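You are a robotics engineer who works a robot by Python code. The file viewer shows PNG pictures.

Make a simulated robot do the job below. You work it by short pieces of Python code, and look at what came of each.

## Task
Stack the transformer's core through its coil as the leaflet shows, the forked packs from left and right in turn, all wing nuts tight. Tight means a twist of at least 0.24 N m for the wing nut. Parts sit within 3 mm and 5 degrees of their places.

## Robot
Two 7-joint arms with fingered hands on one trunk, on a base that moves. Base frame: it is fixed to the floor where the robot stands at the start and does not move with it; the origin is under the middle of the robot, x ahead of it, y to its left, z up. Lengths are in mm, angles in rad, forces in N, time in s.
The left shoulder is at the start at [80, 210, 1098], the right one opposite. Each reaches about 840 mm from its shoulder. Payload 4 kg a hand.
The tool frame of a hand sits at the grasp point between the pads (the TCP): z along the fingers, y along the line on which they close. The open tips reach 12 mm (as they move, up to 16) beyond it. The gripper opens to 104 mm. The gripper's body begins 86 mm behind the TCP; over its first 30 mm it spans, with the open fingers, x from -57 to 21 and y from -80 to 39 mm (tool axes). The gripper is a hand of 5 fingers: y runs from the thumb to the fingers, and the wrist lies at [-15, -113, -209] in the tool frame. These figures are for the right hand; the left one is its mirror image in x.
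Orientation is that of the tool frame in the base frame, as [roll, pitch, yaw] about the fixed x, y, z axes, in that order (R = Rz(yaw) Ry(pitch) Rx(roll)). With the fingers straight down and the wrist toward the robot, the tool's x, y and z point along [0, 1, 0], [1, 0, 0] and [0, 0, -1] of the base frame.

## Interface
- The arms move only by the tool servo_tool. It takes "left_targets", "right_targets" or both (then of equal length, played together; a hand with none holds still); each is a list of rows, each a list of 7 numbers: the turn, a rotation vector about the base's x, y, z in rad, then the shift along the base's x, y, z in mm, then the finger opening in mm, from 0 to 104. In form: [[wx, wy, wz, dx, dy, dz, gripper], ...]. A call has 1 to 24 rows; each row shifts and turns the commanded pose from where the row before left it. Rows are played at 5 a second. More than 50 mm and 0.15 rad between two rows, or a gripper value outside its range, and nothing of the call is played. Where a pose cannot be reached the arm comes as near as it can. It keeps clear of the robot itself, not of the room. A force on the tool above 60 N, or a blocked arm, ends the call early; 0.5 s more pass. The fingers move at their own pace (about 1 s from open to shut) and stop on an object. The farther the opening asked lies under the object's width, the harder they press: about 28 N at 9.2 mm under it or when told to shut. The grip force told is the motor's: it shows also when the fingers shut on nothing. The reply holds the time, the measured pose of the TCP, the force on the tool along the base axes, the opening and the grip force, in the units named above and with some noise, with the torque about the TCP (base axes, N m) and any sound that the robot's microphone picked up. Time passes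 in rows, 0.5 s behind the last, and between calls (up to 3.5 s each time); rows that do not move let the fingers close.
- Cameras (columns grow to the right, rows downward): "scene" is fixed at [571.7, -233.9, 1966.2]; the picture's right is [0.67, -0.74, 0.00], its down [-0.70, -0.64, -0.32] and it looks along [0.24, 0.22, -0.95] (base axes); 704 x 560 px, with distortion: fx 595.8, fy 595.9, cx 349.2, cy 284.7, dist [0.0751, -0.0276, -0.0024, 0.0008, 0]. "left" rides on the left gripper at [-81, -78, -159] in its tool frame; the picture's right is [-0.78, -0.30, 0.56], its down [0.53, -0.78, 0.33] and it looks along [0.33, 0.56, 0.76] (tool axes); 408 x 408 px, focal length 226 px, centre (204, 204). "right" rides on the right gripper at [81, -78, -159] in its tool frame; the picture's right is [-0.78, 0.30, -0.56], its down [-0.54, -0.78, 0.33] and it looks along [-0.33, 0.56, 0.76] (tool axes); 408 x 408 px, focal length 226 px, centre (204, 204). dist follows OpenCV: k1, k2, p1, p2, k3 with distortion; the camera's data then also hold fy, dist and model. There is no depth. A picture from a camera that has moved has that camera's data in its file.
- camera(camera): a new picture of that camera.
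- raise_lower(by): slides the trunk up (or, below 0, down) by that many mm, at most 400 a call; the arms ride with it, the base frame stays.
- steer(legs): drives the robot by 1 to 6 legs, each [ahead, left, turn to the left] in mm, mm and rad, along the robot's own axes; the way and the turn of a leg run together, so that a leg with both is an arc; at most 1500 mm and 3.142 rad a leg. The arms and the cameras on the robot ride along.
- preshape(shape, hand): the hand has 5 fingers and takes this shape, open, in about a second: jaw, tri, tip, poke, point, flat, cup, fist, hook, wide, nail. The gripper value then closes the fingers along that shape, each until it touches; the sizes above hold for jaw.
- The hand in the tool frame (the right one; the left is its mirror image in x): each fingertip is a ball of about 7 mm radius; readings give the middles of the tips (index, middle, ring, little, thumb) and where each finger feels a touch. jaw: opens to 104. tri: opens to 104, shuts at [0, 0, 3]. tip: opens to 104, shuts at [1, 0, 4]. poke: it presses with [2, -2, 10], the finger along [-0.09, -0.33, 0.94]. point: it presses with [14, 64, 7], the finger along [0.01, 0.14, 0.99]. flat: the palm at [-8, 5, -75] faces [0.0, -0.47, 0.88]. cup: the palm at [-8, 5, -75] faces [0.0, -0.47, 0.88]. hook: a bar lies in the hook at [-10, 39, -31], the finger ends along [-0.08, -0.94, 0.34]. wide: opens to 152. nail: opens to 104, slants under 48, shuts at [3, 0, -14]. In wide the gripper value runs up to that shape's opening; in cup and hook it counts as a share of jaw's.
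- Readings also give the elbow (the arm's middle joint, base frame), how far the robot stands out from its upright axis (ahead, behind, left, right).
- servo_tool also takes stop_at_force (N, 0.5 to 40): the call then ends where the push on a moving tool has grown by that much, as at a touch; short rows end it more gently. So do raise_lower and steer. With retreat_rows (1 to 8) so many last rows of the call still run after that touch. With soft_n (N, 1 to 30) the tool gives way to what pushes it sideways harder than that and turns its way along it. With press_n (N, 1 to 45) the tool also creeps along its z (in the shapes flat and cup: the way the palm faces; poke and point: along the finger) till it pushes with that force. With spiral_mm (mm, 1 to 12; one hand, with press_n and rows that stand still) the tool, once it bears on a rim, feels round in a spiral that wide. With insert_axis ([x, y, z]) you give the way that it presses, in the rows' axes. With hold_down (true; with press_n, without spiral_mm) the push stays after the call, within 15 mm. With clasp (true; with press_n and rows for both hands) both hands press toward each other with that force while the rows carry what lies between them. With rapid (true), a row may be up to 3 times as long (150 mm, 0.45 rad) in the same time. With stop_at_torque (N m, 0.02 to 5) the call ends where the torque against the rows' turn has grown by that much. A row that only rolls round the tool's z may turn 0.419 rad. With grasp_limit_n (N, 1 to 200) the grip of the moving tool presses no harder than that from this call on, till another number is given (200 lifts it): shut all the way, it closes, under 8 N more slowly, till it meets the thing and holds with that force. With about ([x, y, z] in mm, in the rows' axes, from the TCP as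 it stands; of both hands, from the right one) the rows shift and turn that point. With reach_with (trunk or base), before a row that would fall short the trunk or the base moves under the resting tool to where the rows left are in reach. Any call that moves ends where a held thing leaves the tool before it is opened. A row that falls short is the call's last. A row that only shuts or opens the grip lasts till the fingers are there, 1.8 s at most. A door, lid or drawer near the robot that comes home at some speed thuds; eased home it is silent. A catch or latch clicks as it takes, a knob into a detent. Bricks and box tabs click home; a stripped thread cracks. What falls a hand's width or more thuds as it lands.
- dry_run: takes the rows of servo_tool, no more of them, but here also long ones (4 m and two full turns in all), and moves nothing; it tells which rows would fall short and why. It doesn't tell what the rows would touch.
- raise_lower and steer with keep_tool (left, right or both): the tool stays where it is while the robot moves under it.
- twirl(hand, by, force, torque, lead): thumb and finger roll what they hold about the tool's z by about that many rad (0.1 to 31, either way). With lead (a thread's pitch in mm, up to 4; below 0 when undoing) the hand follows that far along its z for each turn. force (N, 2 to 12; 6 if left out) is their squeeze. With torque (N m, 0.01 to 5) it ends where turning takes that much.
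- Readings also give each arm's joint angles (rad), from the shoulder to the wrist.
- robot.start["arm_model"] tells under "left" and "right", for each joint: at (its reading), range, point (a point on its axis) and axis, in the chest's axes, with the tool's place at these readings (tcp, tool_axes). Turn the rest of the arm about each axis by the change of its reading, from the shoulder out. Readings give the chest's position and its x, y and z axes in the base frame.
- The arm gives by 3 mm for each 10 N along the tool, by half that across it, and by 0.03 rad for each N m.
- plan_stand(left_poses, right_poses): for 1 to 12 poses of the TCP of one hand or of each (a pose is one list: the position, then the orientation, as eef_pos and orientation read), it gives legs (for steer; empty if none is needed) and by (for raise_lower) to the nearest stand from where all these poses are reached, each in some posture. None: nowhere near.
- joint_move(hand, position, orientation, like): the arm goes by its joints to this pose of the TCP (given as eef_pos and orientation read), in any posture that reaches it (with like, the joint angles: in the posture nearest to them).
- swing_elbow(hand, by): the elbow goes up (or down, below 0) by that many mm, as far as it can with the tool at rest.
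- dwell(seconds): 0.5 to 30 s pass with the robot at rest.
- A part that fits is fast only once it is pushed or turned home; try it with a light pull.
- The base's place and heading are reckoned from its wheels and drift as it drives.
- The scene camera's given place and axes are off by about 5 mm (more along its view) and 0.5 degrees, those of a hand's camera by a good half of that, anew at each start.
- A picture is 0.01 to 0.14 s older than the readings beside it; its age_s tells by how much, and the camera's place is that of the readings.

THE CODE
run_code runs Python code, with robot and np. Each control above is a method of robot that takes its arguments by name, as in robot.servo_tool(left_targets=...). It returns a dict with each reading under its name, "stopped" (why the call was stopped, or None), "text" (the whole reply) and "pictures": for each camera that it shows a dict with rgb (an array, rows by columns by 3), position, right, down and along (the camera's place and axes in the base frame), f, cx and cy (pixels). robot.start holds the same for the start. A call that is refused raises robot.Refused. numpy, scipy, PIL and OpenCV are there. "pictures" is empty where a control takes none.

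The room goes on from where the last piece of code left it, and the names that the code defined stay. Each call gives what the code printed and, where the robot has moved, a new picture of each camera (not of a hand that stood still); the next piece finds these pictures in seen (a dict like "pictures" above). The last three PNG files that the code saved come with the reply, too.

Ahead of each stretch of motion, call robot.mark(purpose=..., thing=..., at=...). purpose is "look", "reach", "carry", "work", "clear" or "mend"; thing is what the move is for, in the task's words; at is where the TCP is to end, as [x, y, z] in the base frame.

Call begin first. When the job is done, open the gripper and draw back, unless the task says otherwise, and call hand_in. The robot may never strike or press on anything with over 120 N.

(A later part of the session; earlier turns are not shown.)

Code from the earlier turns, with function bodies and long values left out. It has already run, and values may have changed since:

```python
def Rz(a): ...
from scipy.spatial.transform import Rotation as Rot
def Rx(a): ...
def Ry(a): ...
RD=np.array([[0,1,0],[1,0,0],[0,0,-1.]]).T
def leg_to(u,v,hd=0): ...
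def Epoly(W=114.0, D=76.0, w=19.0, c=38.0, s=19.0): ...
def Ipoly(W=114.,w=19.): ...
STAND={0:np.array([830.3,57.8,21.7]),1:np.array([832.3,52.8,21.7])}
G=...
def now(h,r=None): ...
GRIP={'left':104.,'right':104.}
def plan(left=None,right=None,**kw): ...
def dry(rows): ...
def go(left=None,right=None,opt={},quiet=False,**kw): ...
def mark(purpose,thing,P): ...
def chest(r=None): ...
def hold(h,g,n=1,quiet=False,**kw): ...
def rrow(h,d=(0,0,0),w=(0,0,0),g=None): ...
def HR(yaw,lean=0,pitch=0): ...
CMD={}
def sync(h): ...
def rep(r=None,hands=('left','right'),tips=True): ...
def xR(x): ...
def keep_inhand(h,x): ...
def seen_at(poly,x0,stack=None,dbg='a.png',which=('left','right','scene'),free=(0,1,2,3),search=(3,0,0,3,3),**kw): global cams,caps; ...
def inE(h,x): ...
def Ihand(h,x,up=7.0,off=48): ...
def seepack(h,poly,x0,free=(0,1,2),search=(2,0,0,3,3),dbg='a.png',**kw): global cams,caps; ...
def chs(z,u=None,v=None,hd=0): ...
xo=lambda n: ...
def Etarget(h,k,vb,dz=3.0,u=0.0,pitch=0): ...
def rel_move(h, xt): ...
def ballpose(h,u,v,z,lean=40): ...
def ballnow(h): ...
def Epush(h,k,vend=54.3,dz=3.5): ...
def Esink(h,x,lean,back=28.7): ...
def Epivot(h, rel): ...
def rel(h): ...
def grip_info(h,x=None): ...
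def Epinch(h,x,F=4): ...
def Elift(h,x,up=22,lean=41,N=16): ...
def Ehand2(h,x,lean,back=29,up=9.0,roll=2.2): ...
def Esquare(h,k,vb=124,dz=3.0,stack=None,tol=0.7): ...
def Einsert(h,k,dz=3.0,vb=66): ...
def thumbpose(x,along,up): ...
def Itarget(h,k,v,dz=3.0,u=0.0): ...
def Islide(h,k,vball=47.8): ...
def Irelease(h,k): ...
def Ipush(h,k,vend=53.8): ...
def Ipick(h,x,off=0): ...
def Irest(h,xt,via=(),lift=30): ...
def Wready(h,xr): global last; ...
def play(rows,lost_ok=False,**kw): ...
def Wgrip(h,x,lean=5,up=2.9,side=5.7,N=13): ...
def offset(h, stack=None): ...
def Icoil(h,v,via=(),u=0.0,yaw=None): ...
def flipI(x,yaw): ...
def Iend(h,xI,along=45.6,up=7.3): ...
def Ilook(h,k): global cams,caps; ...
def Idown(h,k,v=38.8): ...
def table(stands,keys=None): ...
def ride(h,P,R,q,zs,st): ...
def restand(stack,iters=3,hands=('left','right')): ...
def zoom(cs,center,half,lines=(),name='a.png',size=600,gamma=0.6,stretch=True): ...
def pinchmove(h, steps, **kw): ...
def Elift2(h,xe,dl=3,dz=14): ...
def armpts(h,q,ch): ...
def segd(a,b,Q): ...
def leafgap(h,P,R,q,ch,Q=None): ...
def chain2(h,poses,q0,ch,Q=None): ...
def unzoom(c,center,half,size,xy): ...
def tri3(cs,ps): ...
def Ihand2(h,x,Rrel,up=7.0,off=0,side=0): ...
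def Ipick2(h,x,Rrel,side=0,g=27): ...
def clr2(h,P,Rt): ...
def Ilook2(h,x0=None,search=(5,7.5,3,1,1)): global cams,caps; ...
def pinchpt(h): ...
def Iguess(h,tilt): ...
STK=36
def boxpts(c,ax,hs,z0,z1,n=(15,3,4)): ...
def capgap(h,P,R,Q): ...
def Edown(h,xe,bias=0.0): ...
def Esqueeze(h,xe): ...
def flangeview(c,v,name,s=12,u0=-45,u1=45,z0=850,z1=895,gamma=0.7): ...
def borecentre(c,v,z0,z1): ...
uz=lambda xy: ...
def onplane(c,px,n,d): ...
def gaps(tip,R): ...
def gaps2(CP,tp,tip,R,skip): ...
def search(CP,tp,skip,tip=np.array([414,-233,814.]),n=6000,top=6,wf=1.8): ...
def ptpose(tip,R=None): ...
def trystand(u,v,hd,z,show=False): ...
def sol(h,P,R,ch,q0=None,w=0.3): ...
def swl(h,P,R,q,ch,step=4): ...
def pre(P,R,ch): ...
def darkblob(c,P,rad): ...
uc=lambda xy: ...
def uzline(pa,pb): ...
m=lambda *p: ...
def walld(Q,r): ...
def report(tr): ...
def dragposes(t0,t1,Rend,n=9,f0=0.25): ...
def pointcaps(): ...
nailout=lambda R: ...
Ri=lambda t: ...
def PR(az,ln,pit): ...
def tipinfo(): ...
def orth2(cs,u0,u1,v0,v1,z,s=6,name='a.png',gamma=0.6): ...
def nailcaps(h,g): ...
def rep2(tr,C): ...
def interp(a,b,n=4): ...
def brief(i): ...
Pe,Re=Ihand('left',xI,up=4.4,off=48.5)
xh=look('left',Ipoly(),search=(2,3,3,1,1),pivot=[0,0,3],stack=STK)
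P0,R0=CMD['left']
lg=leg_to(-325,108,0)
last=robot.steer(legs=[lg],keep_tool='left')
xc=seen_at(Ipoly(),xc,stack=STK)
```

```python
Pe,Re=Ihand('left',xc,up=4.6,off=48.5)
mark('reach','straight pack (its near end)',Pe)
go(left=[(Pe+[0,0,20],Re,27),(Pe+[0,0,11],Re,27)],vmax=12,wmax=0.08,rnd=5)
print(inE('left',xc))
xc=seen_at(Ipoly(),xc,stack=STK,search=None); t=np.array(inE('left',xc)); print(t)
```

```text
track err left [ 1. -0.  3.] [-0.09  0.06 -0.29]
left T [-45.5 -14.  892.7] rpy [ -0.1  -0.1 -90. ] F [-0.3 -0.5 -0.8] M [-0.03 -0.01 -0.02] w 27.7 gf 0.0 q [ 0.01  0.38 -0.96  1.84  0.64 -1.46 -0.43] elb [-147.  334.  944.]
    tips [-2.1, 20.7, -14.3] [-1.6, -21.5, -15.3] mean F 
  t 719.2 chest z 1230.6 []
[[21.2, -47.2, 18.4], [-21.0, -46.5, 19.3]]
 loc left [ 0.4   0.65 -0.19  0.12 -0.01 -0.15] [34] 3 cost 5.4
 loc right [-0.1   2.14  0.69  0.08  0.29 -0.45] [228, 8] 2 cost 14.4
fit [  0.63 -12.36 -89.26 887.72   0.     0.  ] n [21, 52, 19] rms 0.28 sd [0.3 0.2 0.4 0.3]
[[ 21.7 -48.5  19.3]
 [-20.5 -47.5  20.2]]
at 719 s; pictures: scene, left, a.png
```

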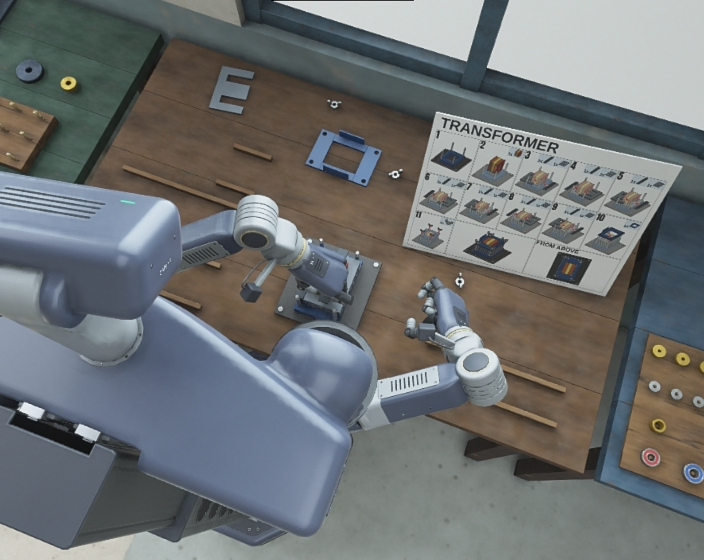

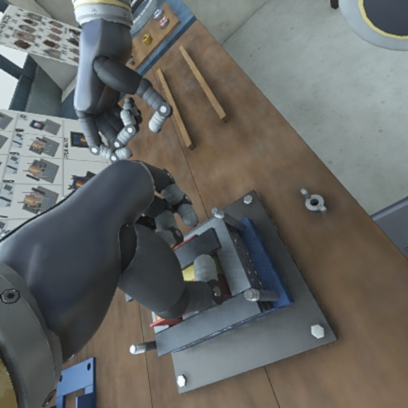

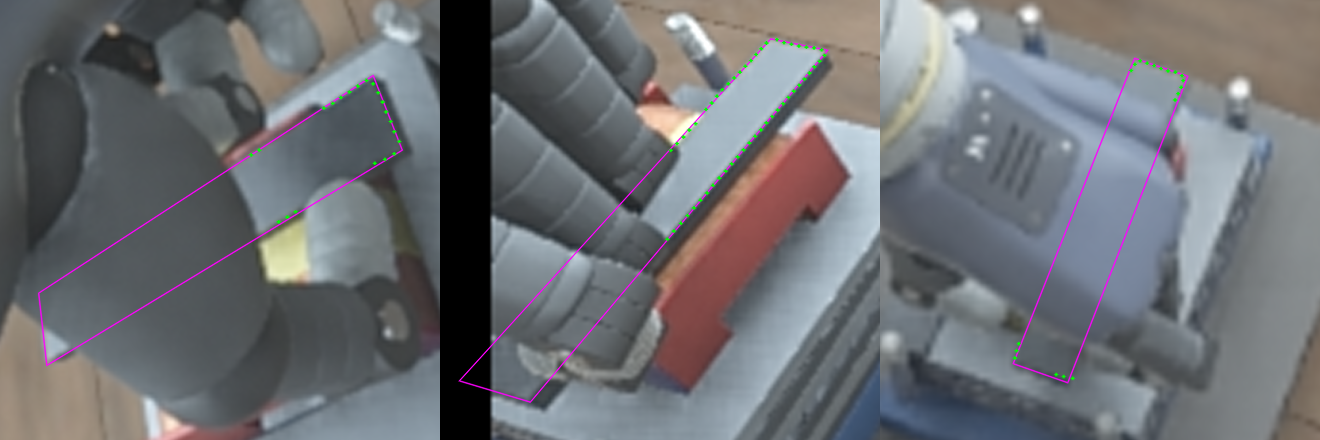

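```python
xc[3]=888.1; xc[0]=0.2; xc[1]=-12.6
t=np.array(inE('left',xc)); d=xR(xc)@[-t[:,0].mean(),-48.5-t[:,1].mean(),4.7-t[:,2].mean()]; print(d)
play({'left':[rrow('left',(d[0]/2,d[1]/2,d[2]/5))]*2+[rrow('left',(0,0,d[2]/5))]*3},stop_at_force=2.5); print(inE('left',xc))
```

```text
[ -0.90380605   0.28833077 -14.7       ]
  track err left [-0.4  1.9  1.3] [-0.08  0.05 -0.24]
left T [-47.8 -11.7 876.8] rpy [ -0.1  -0.1 -90. ] F [-0.5 -0.7  0.5] M [ 0.02 -0.02  0.04] w 27.7 gf 0.1 q [ 0.03  0.34 -0.98  1.82  0.62 -1.43 -0.48] elb [-160.  334.  940.]
    tips [-2.1, 20.7, -14.3] [-1.6, -21.5, -15.3] mean F 
  t 720.6 chest z 1230.6 []
[[19.2, -50.3, 3.0], [-23.0, -49.3, 4.0]]
at 721 s; pictures: scene, left
```

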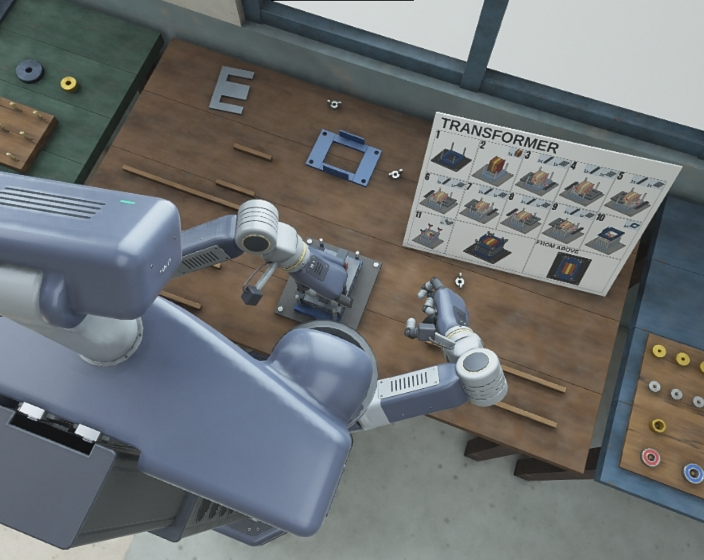

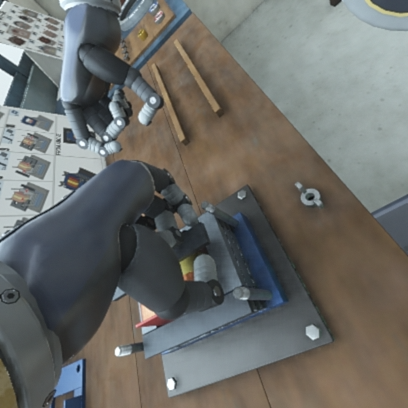

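```python
play({'left':[rrow('left',(1.1,-1.6,1.0),g=24),rrow('left',g=0)]},grasp_limit_n=6,quiet=True); grip_info('left',xc)
hold('left',0,n=2,grasp_limit_n=12,quiet=True); grip_info('left',xc); rep(hands=['left'])
xc=seen_at(Ipoly(),xc,stack=STK,search=None); grip_info('left',xc); keep_inhand('left',xc); print(pinchpt('left'))
```

```text
tips [[15.9, -49.9, 4.7], [-14.2, -49.7, 4.9]] touch [[10.0, -50.8, 4.7], None, None, None, [-8.2, -49.7, 4.8]]
tips [[14.0, -49.8, 4.5], [-13.4, -50.0, 4.7]] touch [[10.9, -50.7, 3.9], None, None, None, [-8.5, -50.2, 4.7]]
left T [-46.9 -15.1 878. ] rpy [ -0.1  -0.1 -90. ] F [ 0.3 -0.6 -1. ] M [-0.02  0.01  0.  ] w 13.2 gf 12.5 q [ 0.02  0.35 -0.97  1.82  0.62 -1.42 -0.47] elb [-156.  334.  941.]
    tips [-2.5, 12.2, -14.6] [-3.1, -15.2, -14.8] mean F [0.25 0.28 0.26]
  t 722.6 chest z 1230.6 ['left_touch: [[-3.5, 9.1, -14.0], -, -, -, [-3.2, -10.3, -14.8]]']
 loc left [ 0.4   0.17 -0.14  0.05 -0.04 -0.16] [33] 3 cost 4.2
 loc right [-0.1   2.14  0.73  0.08  0.31 -0.47] [227, 8] 2 cost 15.3
fit [ -0.07 -13.1  -89.36 888.56   0.     0.  ] n [7, 44, 19] rms 0.23 sd [0.4 0.3 0.5 0.4]
tips [[13.6, -49.5, 4.1], [-13.8, -49.8, 4.2]] touch [[10.5, -50.4, 3.5], None, None, None, [-8.9, -49.9, 4.2]]
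[-50.23779419 -14.43432422 892.40236895]
at 723 s; pictures: scene, left, a.png
```

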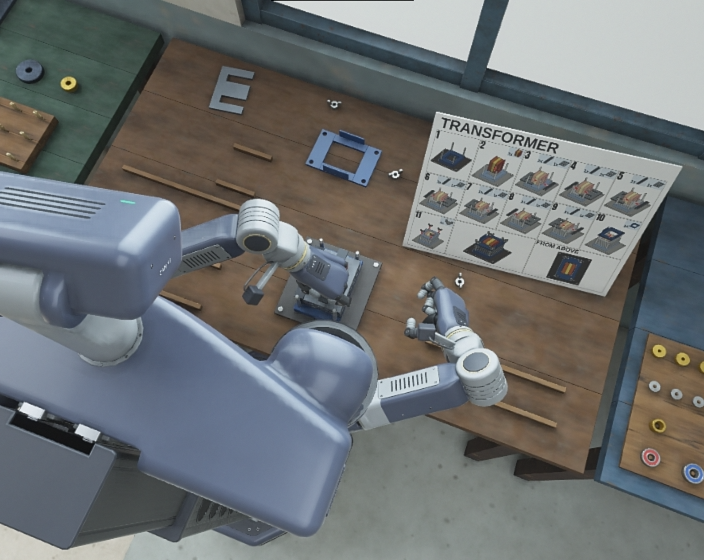

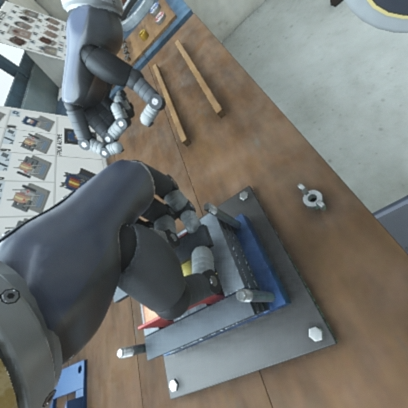

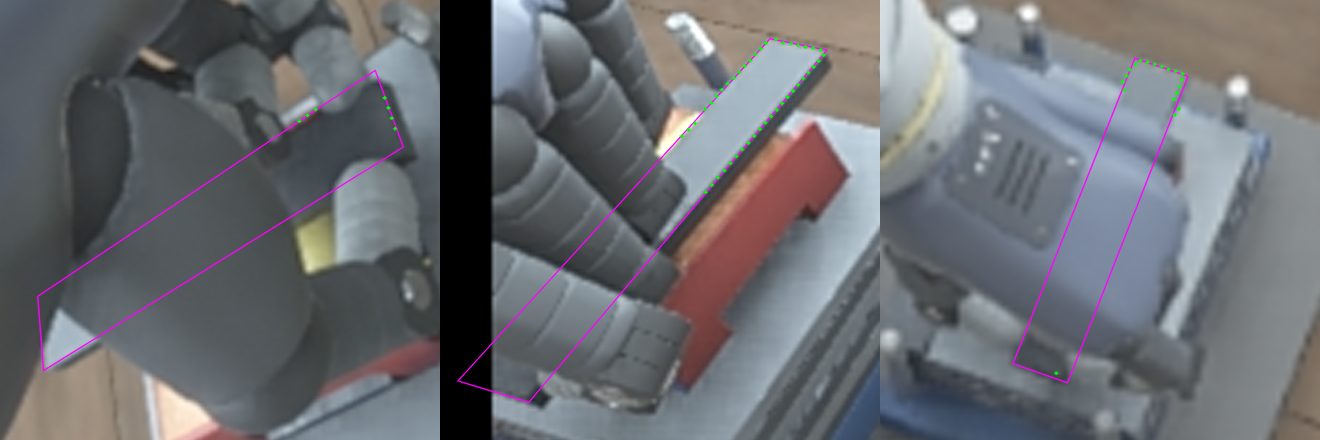

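```python
def pm2(h,steps,**kw):
    P0,R0=CMD[h]; piv=np.array(last[h+'_fingertips'])[[0,4]].mean(0); Pp=P0+R0@piv; W=[]
    for du,dv,dz,dy,dt,dr in steps:
        R1=Rz(np.radians(dy))@Ry(np.radians(-dt))@Rx(np.radians(dr))@R0; W.append((Pp+[du,dv,dz]-R1@piv,R1,GRIP[h]))
    return go(**{h:W},**kw)
mark('carry','straight pack',[-46,-39,853])
pm2('left',[(0,-1,6,0,2,-4),(0.3,-11,7.5,-2,3,-6)],vmax=3,wmax=0.03,rnd=3,opt=dict(stop_at_force=3))
print(pinchpt('left')); xg=Ilook2('left',Iguess('left',5))
```

```text
track err left [ 0.7 -0.3  0.9] [0.1  0.13 0.2 ]
left T [-45.1 -27.8 886.6] rpy [  2.8  -6.  -92. ] F [ 0.6  1.  -0.5] M [ 0.04 -0.03 -0.02] w 12.9 gf 11.7 q [ 0.05  0.3  -0.97  1.84  0.64 -1.34 -0.57] elb [-172.  336.  937.]
    tips [-2.5, 12.2, -14.6] [-3.1, -15.2, -14.8] mean F 
  t 724.7 chest z 1230.6 ['left_touch: [[-2.6, 8.6, -13.5], -, -, -, [-3.3, -9.9, -15.2]]']
[-48.65625679 -25.52155803 900.64217808]
 loc left [ 1.11  0.24 -0.03  0.09 -0.12 -0.03] [33] 2 cost 6.3
 loc right [-0.17  2.08  0.68  0.08  0.29 -0.44] [228, 8] 2 cost 14.4
fit [ -0.1  -26.   -91.29 892.36  -4.83  -3.79] n [20, 56, 20] rms 0.28 sd [0.4 0.2 0.2 0.2 0.3 0.9]
  was [ -0.6 -26.1 -90.7 893.9  -5.    0. ]
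tips [[14.0, -48.9, 4.9], [-13.4, -49.0, 4.0]] touch [[10.4, -48.8, 3.7], None, None, None, [-8.1, -49.4, 4.6]]
[[-56.2 -14.5 902.5]
 [-56.6 -33.5 903.7]
 [ 57.  -36.7 894.2]
 [ 57.4 -17.7 892.9]
 [-56.7 -14.9 896.5]
 [-57.1 -33.9 897.8]
 [ 56.5 -37.1 888.2]
 [ 56.9 -18.1 886.9]]
at 725 s; pictures: scene, left, a.png
```

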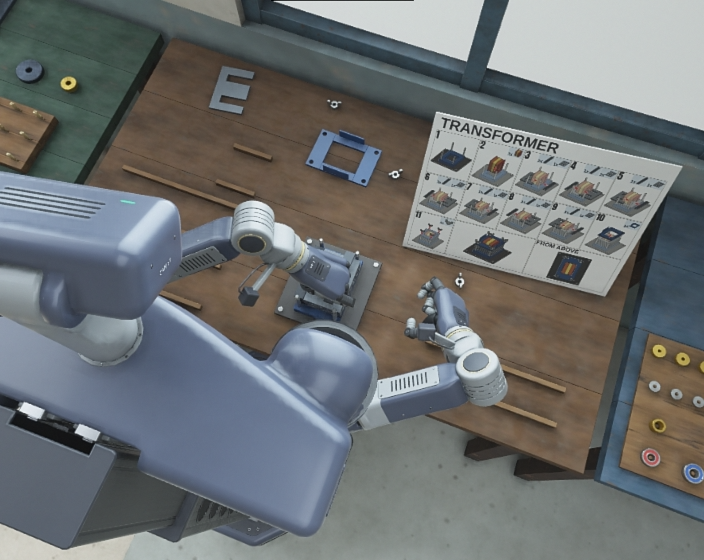

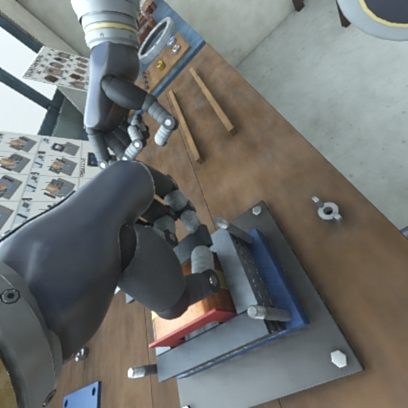

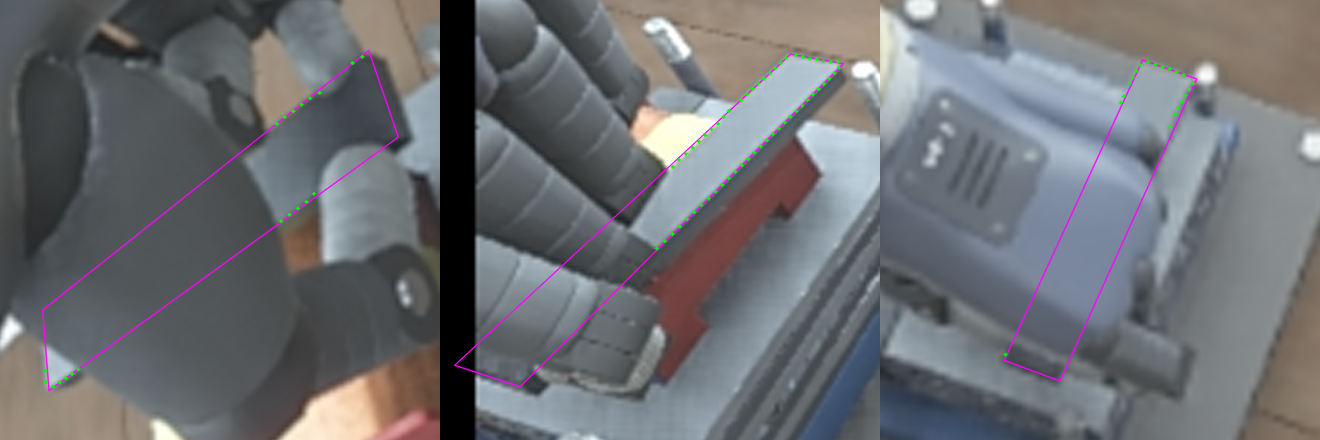

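```python
pm2('left',[(-1.0,-6.5,0,-4,1,2),(-1.2,-11,-0.5,-2.2,3,4)],vmax=1.6,wmax=0.015,rnd=2,opt=dict(stop_at_force=3))
print(pinchpt('left')); xg=Ilook2('left',Iguess('left',15))
```

```text
track err left [0.9 0.1 0.7] [ 0.05 -0.22  0.05]
left T [-45.1 -37.7 886.3] rpy [  6.   -1.9 -94.4] F [ 0.7  0.6 -1.2] M [0.01 0.04 0.03] w 12.9 gf 12.2 q [-0.04  0.39 -1.    1.81  0.59 -1.36 -0.5 ] elb [-146.  330.  946.]
    tips [-2.7, 13.3, -12.7] [-1.9, -14.4, -14.8] mean F 
  t 727.3 chest z 1230.6 ['left_touch: [[-1.7, 9.6, -11.5], -, -, -, [-2.1, -10.5, -15.6]]']
[-48.27293117 -36.52456028 899.55780134]
 loc left [-0.21  0.13  0.04  0.04  0.05 -0.08] [31] 2 cost 6.2
 loc right [-0.08  2.14  0.74  0.08  0.3  -0.46] [228, 8] 2 cost 15.1
fit [ -1.89 -38.23 -93.86 888.58  -9.83   0.6 ] n [26, 52, 19] rms 0.26 sd [0.4 0.3 0.4 0.3 0.3 0.9]
  was [ -2.3 -41.  -95.6 884.6 -15.    0. ]
tips [[15.1, -48.4, 2.4], [-12.7, -47.7, 3.5]] touch [[11.4, -47.0, 1.4], None, None, None, [-8.8, -48.2, 4.4]]
[[-56.3 -25.2 904.3]
 [-57.6 -44.2 904.1]
 [ 54.5 -51.5 884.7]
 [ 55.8 -32.6 884.9]
 [-57.3 -25.1 898.4]
 [-58.6 -44.  898.2]
 [ 53.5 -51.4 878.7]
 [ 54.8 -32.4 878.9]]
at 727 s; pictures: scene, left, a.png
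```

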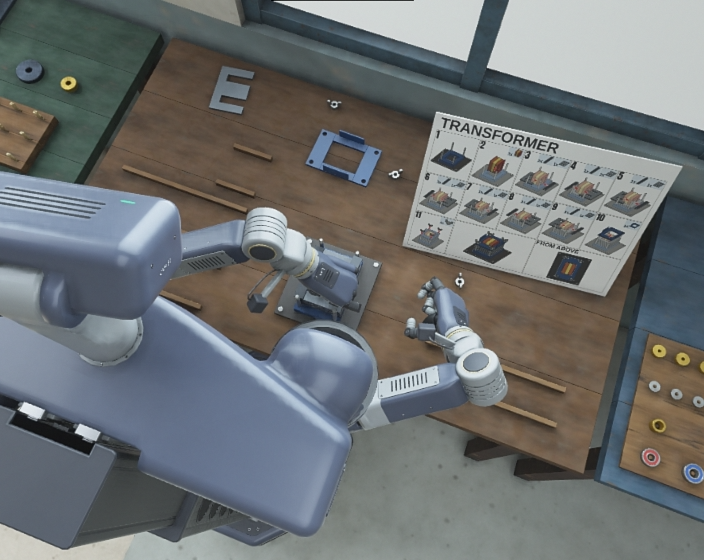

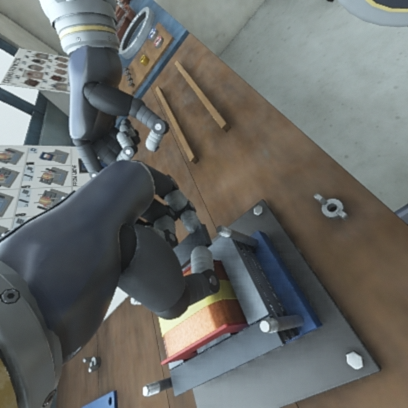

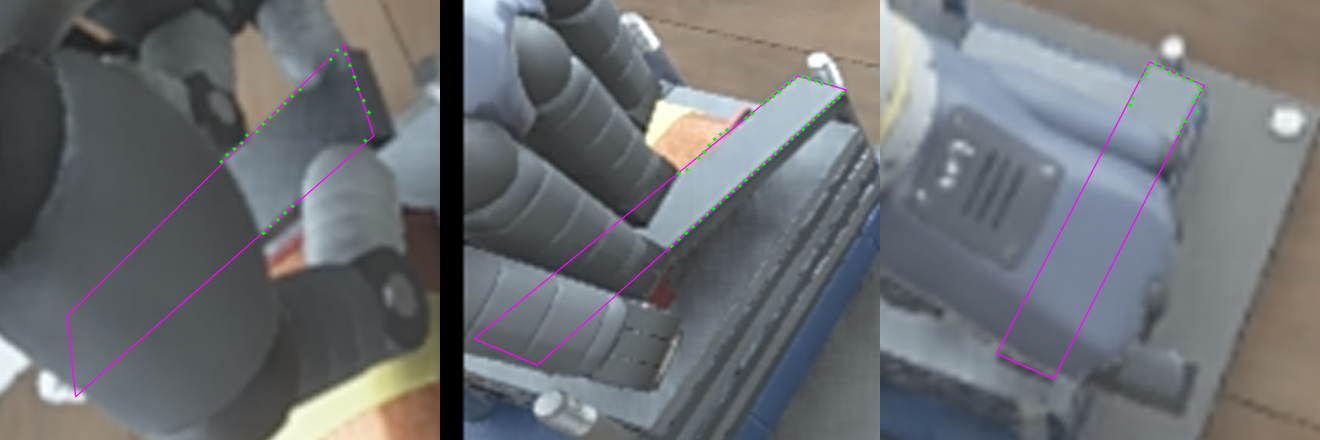

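```python
pm2('left',[(1.0,-3.6,-2,2.2,1,1),(1.2,-3.8,-15,3.0,2,1.5)],vmax=2.2,wmax=0.015,rnd=2,opt=dict(stop_at_force=2.6))
print(pinchpt('left')); xg=Ilook2('left',Iguess('left',10))
```

```text
track err left [-1.   0.4  0.3] [-0.19  0.   -0.14]
left T [-44.8 -40.5 871.4] rpy [  7.7  -0.4 -91.6] F [-1.9 -0.1 -0.4] M [0.05 0.02 0.03] w 12.9 gf 12.1 q [-0.06  0.36 -1.02  1.8   0.48 -1.32 -0.45] elb [-152.  327.  942.]
    tips [-2.7, 13.3, -12.7] [-3.0, -14.9, -15.3] mean F 
  t 729.8 chest z 1230.6 ['left_touch: [[-2.1, 9.3, -12.1], -, -, -, [-2.2, -9.6, -15.2]]']
[-48.74089652 -40.19113257 884.63491561]
 loc left [ 0.49  0.09  0.14  0.05 -0.06 -0.09] [31] 2 cost 2.8
 loc right [-0.1   2.17  0.69  0.08  0.29 -0.45] [229, 8] 2 cost 14.9
fit [ -0.71 -38.74 -90.7  874.98  -8.44   1.56] n [18, 52, 18] rms 0.19 sd [0.3 0.2 0.4 0.3 0.2 0.9]
  was [ -1.4 -40.4 -90.2 873.8 -10.    0. ]
tips [[15.2, -49.4, 1.9], [-13.0, -49.9, 3.4]] touch [[11.3, -48.6, 1.4], None, None, None, [-7.7, -49.2, 3.7]]
[[-56.1 -29.  889.5]
 [-56.3 -47.9 889. ]
 [ 56.4 -48.9 872.3]
 [ 56.7 -29.9 872.8]
 [-57.  -28.8 883.6]
 [-57.2 -47.8 883.1]
 [ 55.6 -48.7 866.4]
 [ 55.8 -29.7 866.9]]
at 730 s; pictures: scene, left, a.png
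```

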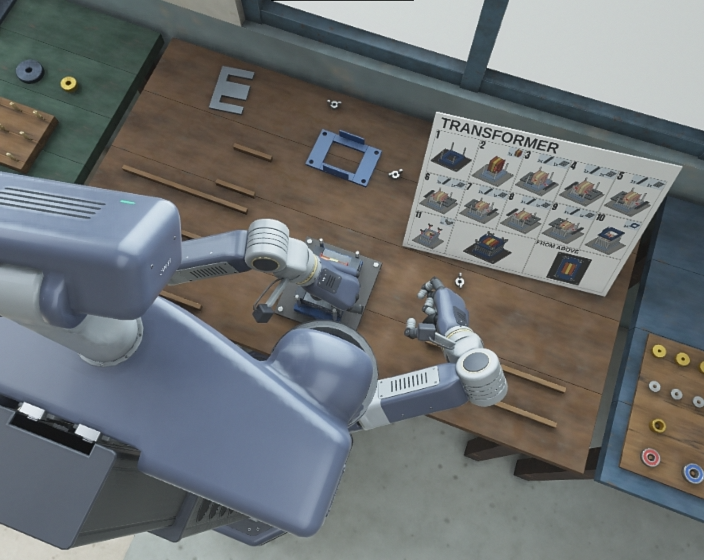

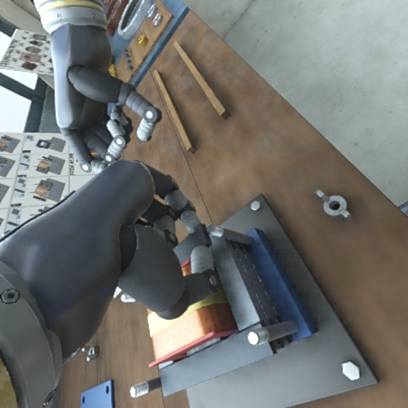

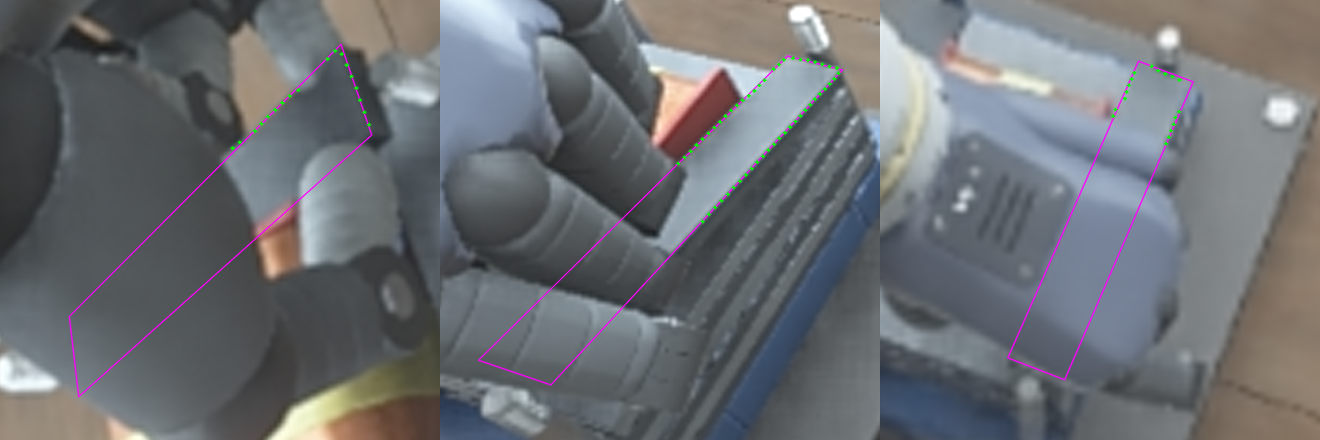

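```python
pm2('left',[(-0.2,0,-20,0.3,0,0)],vmax=2.4,opt=dict(stop_at_force=2.6))
print(pinchpt('left')); xg=Ilook2('left',Iguess('left',2))
```

```text
left T [-43.7 -40.2 854.6] rpy [  7.8  -0.3 -91.3] F [-1.8 -1.  -0.2] M [ 0.02 -0.04  0.08] w 12.8 gf 11.7 q [-0.04  0.32 -1.03  1.77  0.46 -1.28 -0.48] elb [-162.  329.  939.]
    tips [-3.2, 12.9, -14.6] [-3.0, -14.9, -15.3] mean F 
  t 732.2 chest z 1230.5 ['left_touch: [[-2.9, 8.8, -12.4], -, -, -, [-2.5, -10.8, -14.5]]', "stopped in row 10 (left hand): the force on the tool changed by as much as was asked; the commanded pose now lies on the row's line, as far along as the tool got"]
[-48.17506004 -39.04657691 867.5494832 ]
 loc left [ 0.36  0.52 -0.03  0.16 -0.04 -0.12] [31] 2 cost 3.4
 loc right [ 0.29  3.95  0.96  0.15  0.11 -0.31] [228, 7] 2 cost 15.8
fit [ -0.47 -38.18 -89.81 864.06  -1.56   1.21] n [9, 48, 24] rms 0.22 sd [0.5 0.3 0.4 0.4 0.5 1.1]
  was [  0.2 -40.3 -91.5 863.4  -2.    0. ]
tips [[14.5, -48.8, 3.6], [-13.3, -48.0, 3.6]] touch [[10.5, -48.1, 1.4], None, None, None, [-9.2, -47.5, 3.0]]
[[-57.3 -29.  871.8]
 [-57.3 -48.  871.4]
 [ 56.7 -47.6 868.3]
 [ 56.6 -28.6 868.7]
 [-57.5 -28.9 865.8]
 [-57.4 -47.9 865.4]
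 [ 56.5 -47.5 862.3]
 [ 56.5 -28.5 862.7]]
at 732 s; pictures: scene, left, a.png
```

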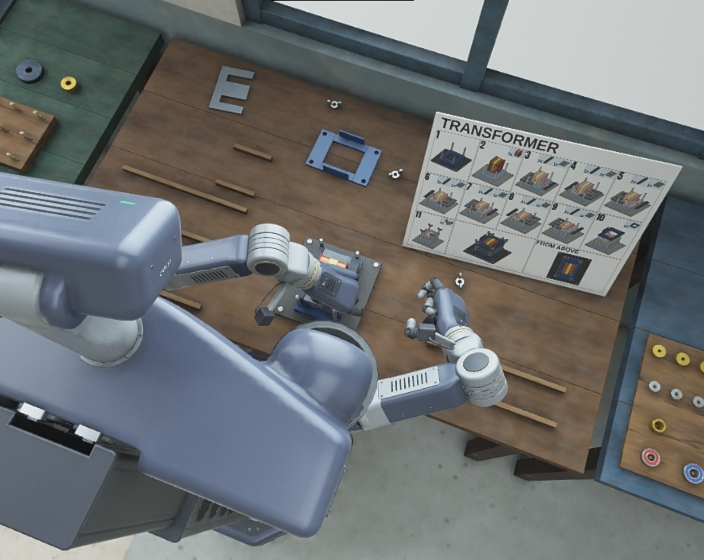

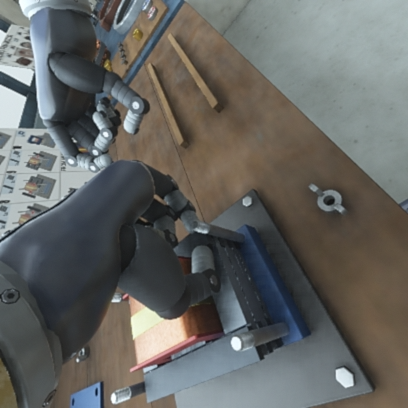

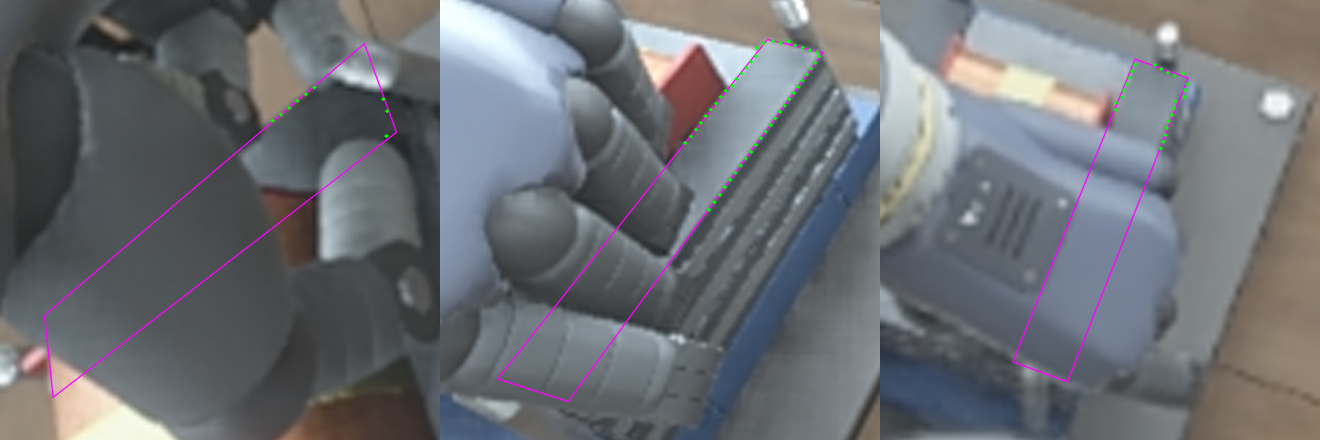

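```python
mark('clear','straight pack',now('left')[0]+[0,0,57])
play({'left':[rrow('left',(0,0,-0.6),g=17),rrow('left',(-0.4,0,0),g=21),rrow('left',(-0.5,0,0),g=25),rrow('left',g=25)]},grasp_limit_n=6,lost_ok=True,quiet=True); grip_info('left')
play({'left':[rrow('left',(-0.3,0,d)) for d in (4,7,10,12,12,12)]},grasp_limit_n=20)
xI7=seen_at(Ipoly(),np.array([0,-38.2,-90,863.1,0,0]),stack=36,search=(2,0,0,2,2))
```

```text
tips [[22.2, -48.5, 3.6], [-21.7, -46.8, 2.6]] touch [None, None, None, None, [-20.8, -46.2, -4.8]]
  track err left [-0.6  0.9 -0. ] [-0.08  0.03 -0.01]
left T [-47.9 -39.1 911.7] rpy [  7.8  -0.3 -91.3] F [-0.3  0.1  0.4] M [ 0.02 -0.01  0.  ] w 26.1 gf 0.0 q [-0.12  0.45 -0.97  1.87  0.52 -1.44 -0.35] elb [-128.  318.  952.]
    tips [-2.7, 20.6, -14.3] [-1.6, -20.8, -15.2] mean F 
  t 735.6 chest z 1230.6 []
 loc left [ 0.39  0.64 -0.19  0.19 -0.05 -0.08] [31] 2 cost 3.7
 loc right [ 0.36  3.87  0.98  0.14  0.11 -0.3 ] [215, 7] 2 cost 15.5
fit [ -0.14 -38.87 -89.72 863.65   0.     0.  ] n [11, 88, 9] rms 0.2 sd [0.4 0.2 0.2 0.2]
at 736 s; pictures: scene, left, a.png
```

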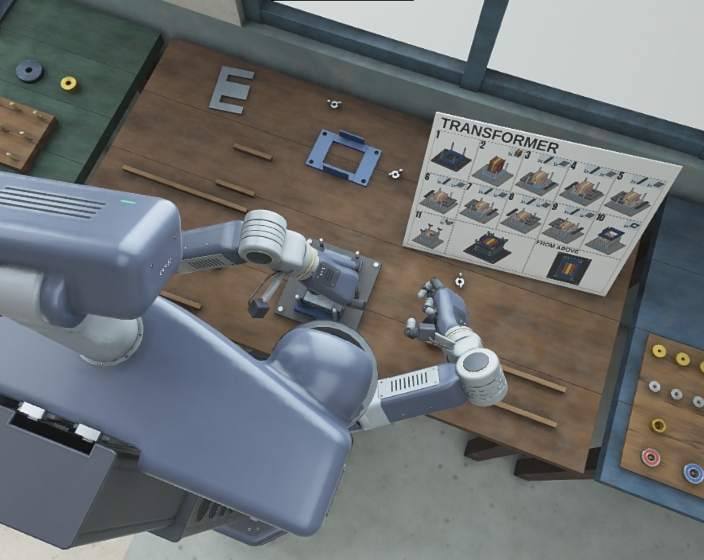

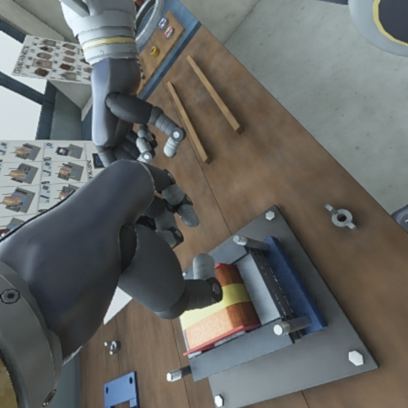

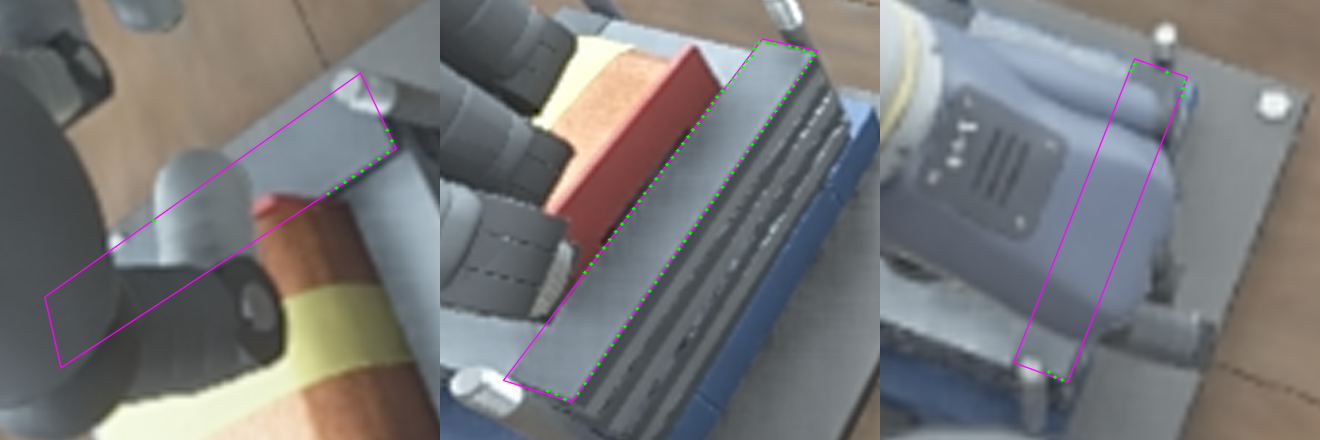

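```python
xe=xo('Ea'); print(xe)
Pe,Re=Ehand2('left',xe,35,back=29.5,up=15,roll=1.3); print(Pe,Rot.from_matrix(Re@RD.T).as_euler('xyz',degrees=True))
ch=chest(); q0=np.array(last['left_joint angles'])
Wm=(np.array([110,150,915.]),HR(-40,-15))
tr=[now('left'),Wm,(Pe+[-20,-20,60],Re),(Pe+[0,0,22],Re),(Pe+[0,0,-8],Re)]
chain2('left',tr,q0,ch); rep2(tr,nailcaps('left',40))
dry(plan(left=[t+(39.5,) for t in tr[1:]],vmax=40,wmax=0.14))
print(G)
```

```text
[357.47769411 415.92609949 -81.68430099 801.21637389   0.           0.        ]
[363.01146969 380.20511718 803.40238757] [-35.           1.3          8.31569901]
[-48. -39. 912.] [-0.1   0.43 -0.98  1.9   0.51 -1.45 -0.36] err 0 mg 0.56 elb [-128.  315.  952.] wr [ -59.   76. 1120.] leaf (375, 214)
[110. 150. 915.] [ 0.39  0.35 -0.59  1.83  0.67 -1.56 -0.19] err 0 mg 0.45 elb [-167.  353.  942.] wr [  67.  276. 1113.] leaf (433, 223)
[343. 360. 863.] [ 0.47  0.76 -0.26  0.87  0.84 -1.04 -0.08] err 0 mg 0.83 elb [-74. 400. 999.] wr [ 215.  475. 1029.] leaf (565, 450)
[363. 380. 825.] [ 0.44  0.87 -0.22  0.55  0.94 -0.93 -0.28] err 0 mg 0.51 elb [ -50.  404. 1021.] wr [235. 495. 991.] leaf (569, 472)
[363. 380. 795.] [ 0.41  0.89 -0.19  0.4   1.   -0.86 -0.41] err 0 mg 0.37 elb [ -43.  401. 1026.] wr [235. 495. 961.] leaf (565, 474)
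[-48. -39. 912.] wall 467 leaf 214 floor 117 obs 301
[110. 150. 915.] wall 280 leaf 219 floor 121 obs 137
[343. 360. 863.] wall 52 leaf 450 floor 67 obs 210
[363. 380. 825.] wall 32 leaf 472 floor 29 obs 222
[363. 380. 795.] wall 32 leaf 474 floor -1 obs 221
19 rows; dry: every row is in reach
left fingertips at the last pose, as now bent (base frame): [[1053.0, 557.0, 809.0], [1019.0, 570.0, 830.0], [1007.0, 584.0, 827.0], [999.0, 595.0, 826.0], [1017.0, 538.0, 810.0]]
{'zt': 801.216373889369, 'zb': 826.834043807873, 'hu': 71.6983041774116, 'hv': 47.12709338987435, 'wu': 37.93997465906761, 'wv': 28.511842982521465, 't': 6.0, 'zs': 813.2686509280846, 'su': 78.66971736432095, 'sv': 73.73841585940309, 'zst': 890.0, 'tu': 62.0, 'tv': 38.0}
at 736 s; pictures: scene
```

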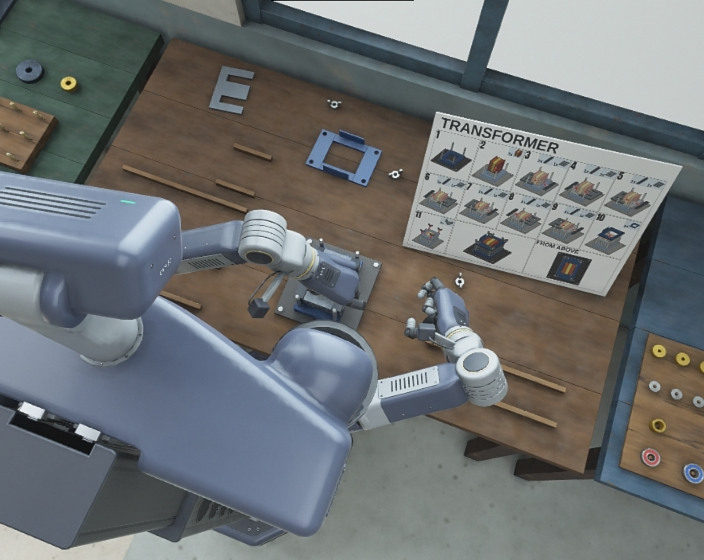

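```python
mark('reach','forked pack',Pe)
go(left=[Wm+(36,),(Pe+[-15,-15,55],Re,39.5),(Pe+[0,0,22],Re,39.5)],vmax=40,wmax=0.14,rnd=30)
xe=seepack('left',Epoly(),xe,free=(0,1,2,3),search=(3,0,0,3,3)); print(inE('left',xe))
```

```text
track err left [ 0.4 -2.   0.1] [-0.01 -0.05  0.04]
left T [363.4 378.3 825.5] rpy [-35.    1.2   8.4] F [-0.   1.1 -0.1] M [-0.03 -0.01 -0.03] w 39.2 gf 0.1 q [ 0.41  0.87 -0.21  0.55  0.92 -0.92 -0.27] elb [ -52.  407. 1018.]
    tips [-2.6, 26.7, -14.5] [-2.0, -28.3, -14.9] mean F 
  t 740.4 chest z 1229.4 []
fit [356.31 417.41 -81.39 800.39   0.     0.  ] n [116] rms 0.21 sd [0.2 0.2 0.2 0.4]
  diff [-1.2  1.5  0.3 -0.8  0.   0. ]
[[33.7, 28.1, 37.9], [32.7, -26.8, 39.1]]
at 740 s; pictures: scene, left, a.png
```

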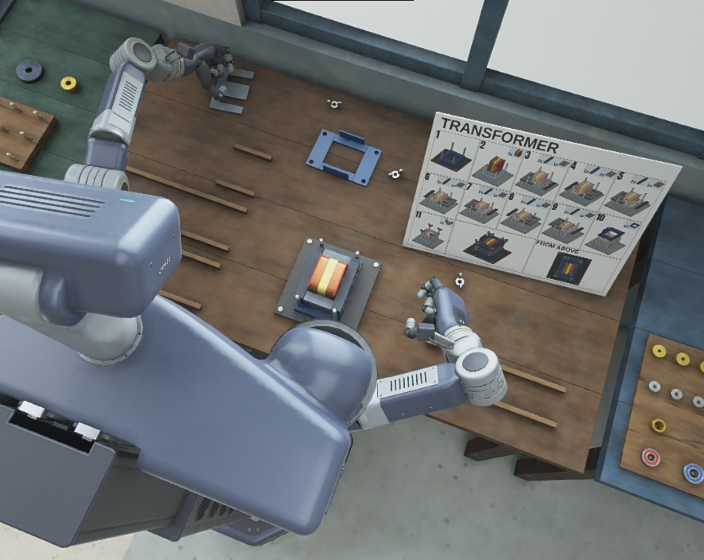

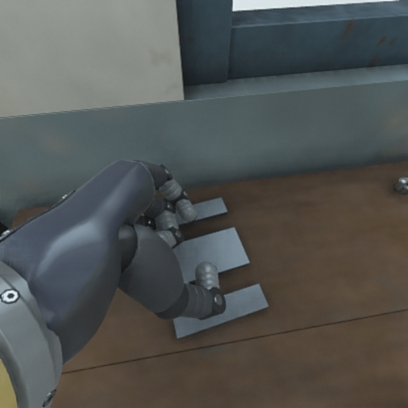

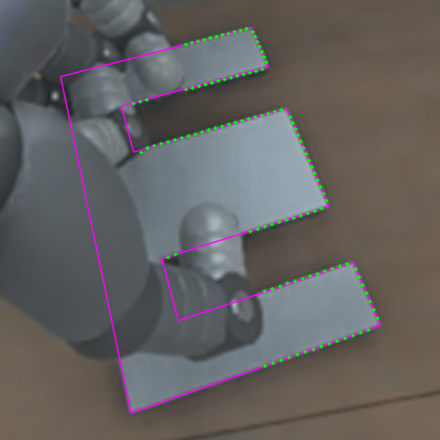

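```python
xe=Edown('left',xe,0.0)
```

```text
fit [357.15 418.93 -81.58 800.19   0.     0.  ] n [130] rms 0.23 sd [0.2 0.1 0.2 0.3]
  diff [ 0.8  1.5 -0.2 -0.2  0.   0. ]
[[31.6, 26.2, 14.4], [31.4, -28.8, 15.8]]
stopped in row 6 (left hand): the force on the tool changed by as much as was asked; the commanded pose now lies on the row's line, as far along as the tool got [[29.1, 28.7, 9.7], [29.7, -27.1, 12.4]]
left T [364.1 382.5 798.4] rpy [-35.    1.1   9. ] F [-2.1 -0.6  5.3] M [ 0.06 -0.06 -0.01] w 34.0 gf 0.9 q [ 0.4   0.9  -0.17  0.4   0.97 -0.84 -0.39] elb [ -44.  402. 1026.]
    tips [-1.5, 23.1, -13.8] [-1.6, -25.2, -14.7] mean F [-2.12  0.03  5.02]
  t 745.3 chest z 1229.4 ['left_touch: [[3.5, 39.4, -12.8], -, -, -, [3.4, -30.1, -9.7]]']
fit [358.61 418.3  -81.55 799.79   0.     0.  ] n [125] rms 0.22 sd [0.2 0.1 0.2 0.3]
  diff [ 1.5 -0.6  0.  -0.4  0.   0. ]
tips [[29.3, 23.4, 10.3], [29.3, -24.9, 12.0]] touch [[25.7, 39.6, 6.3], None, None, None, [28.1, -29.9, 5.2]]
at 745 s; pictures: scene, left, a.png
```

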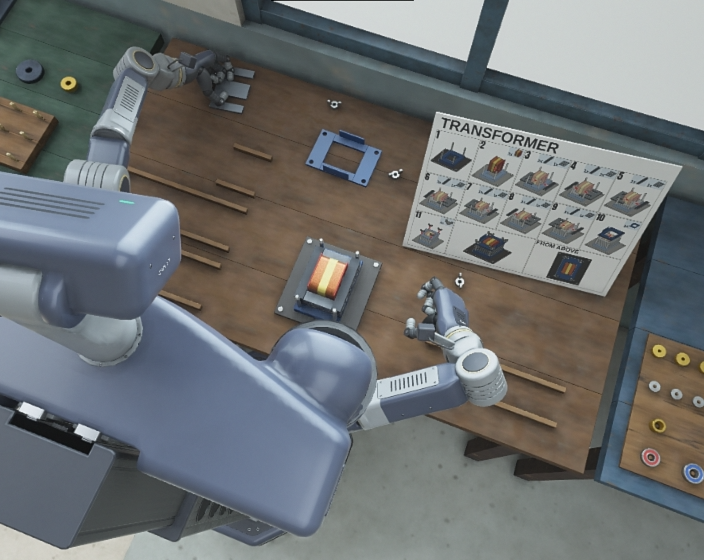

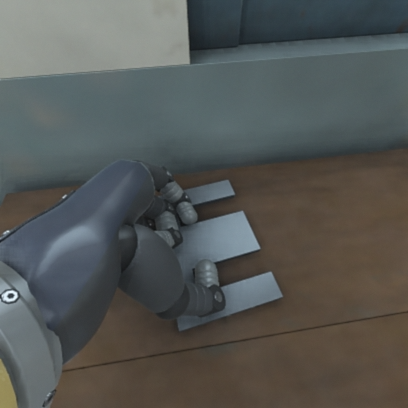

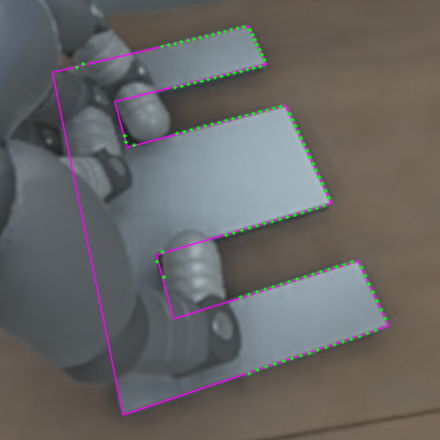

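```python
xe,ok=Esqueeze('left',xe); print(ok)
for i in range(224,241): brief(i)
```

```text
left T [364.  382.5 798.6] rpy [-35.    1.    8.8] F [-1.6 -0.5  5.6] M [ 0.1  -0.17 -0.07] w 32.6 gf 20.0 q [ 0.4   0.9  -0.17  0.4   0.97 -0.84 -0.4 ] elb [ -44.  402. 1026.]
    tips [-1.5, 23.1, -13.8] [-1.7, -24.4, -14.5] mean F [-2.29  0.06  5.33]
  t 746.5 chest z 1229.4 ['left_touch: [[3.5, 18.3, -8.0], -, -, -, [2.4, -19.9, -6.8]]']
fit [358.6  418.45 -81.48 799.75   0.     0.  ] n [124] rms 0.21 sd [0.2 0.1 0.2 0.3]
  diff [-0.   0.1  0.1 -0.   0.   0. ]
tips [[29.5, 23.3, 10.6], [29.5, -24.2, 12.1]] touch [[28.8, 18.3, 3.1], None, None, None, [30.6, -19.9, 3.4]]
True
224 529.9 left 2 d [0. 0. 0.] g 18.0 {'press_n': 5, 'grasp_limit_n': 20} w 34.4 gf 15.9 [[2.3, 20.2, -9.0], -, -, -, [1.1, -18.4, -8.1]]
225 530.4 left 2 d [0. 0. 0.] g 18.0 {'press_n': 5, 'grasp_limit_n': 20} w 34.2 gf 20.2 [[2.5, 19.8, -8.0], -, -, -, [1.0, -17.9, -6.8]]
226 532.0 left 6 d [ 0.2  0.1 14.3] g 18.0 {} w 32.0 gf 20.4 [[0.8, 19.8, -6.6], -, -, -, [2.1, -18.1, -7.5]]
227 537.8 left 23 d [-100.9 -289.1   23.3] g 18.0 {} w 32.0 gf 20.5 [[2.2, 20.4, -8.0], -, -, -, [0.5, -17.8, -6.8]]
228 540.0 left 9 d [ 20.8 -70.4  19. ] g 18.0 {} w 32.0 gf 19.4 [[3.8, 20.1, -7.2], -, -, -, [2.1, -18.1, -6.9]]
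229 540.8 left 3 d [ 0.1 -3.7  1.8] g 18.0 {} w 32.0 gf 19.6 [[2.7, 20.5, -6.8], -, -, -, [1.5, -17.8, -6.7]]
230 543.8 left 14 d [ 21.1 -53.3  -0. ] g 18.0 {'stop_at_force': 3} w 32.0 gf 19.8 [[2.8, 19.8, -7.3], [17.0, 24.4, -25.5], -, -, [2.1, -18.4, -7.1]]
231 545.1 left 6 d [ 0.   0.  -7.2] g 18.0 {'stop_at_force': 2.0} w 32.1 gf 20.2 [[2.8, 19.7, -7.9], -, -, -, [1.9, -18.5, -7.5]]
232 546.4 left 1 d [0. 0. 0.] g 40.0 {} w 39.1 gf 0.0 
233 548.1 left 7 d [-11.1  38.5  -8.7] g 40.0 {} w 40.6 gf 0.0 
234 549.9 left 7 d [  8.3 -21.1  -0.3] g 40.0 {'stop_at_force': 5.0} w 40.8 gf 0.1 [[-5.4, 23.8, -6.0], -, -, -, [-7.7, -22.4, -8.1]]
235 550.8 left 2 d [ 0.6 -1.5 -1.2] g 40.0 {'stop_at_force': 5} w 41.0 gf 0.1 
236 553.4 left 7 d [-54.8 106.2  82.1] g 40.0 {} w 40.9 gf 0.1 
237 557.7 right 13 d [ 260.3  196.1 -102.6] g 27.0 {} w 28.1 gf 0.0 
238 559.5 right 4 d [  4.2  -1.1 -15. ] g 27.0 {'stop_at_force': 3} w 28.1 gf 0.1 
239 561.4 right 9 d [  0.9   0.3 -11.6] g 27.0 {'stop_at_force': 2.0} w 27.3 gf 0.1 [[4.3, 18.6, -7.1], -, -, -, -]
240 562.0 right 2 d [0. 0. 0.] g 27.0 {'press_n': 3} w 27.9 gf 0.0 [[3.1, 19.7, -7.1], -, -, -, -]
at 747 s; pictures: scene, a.png
```

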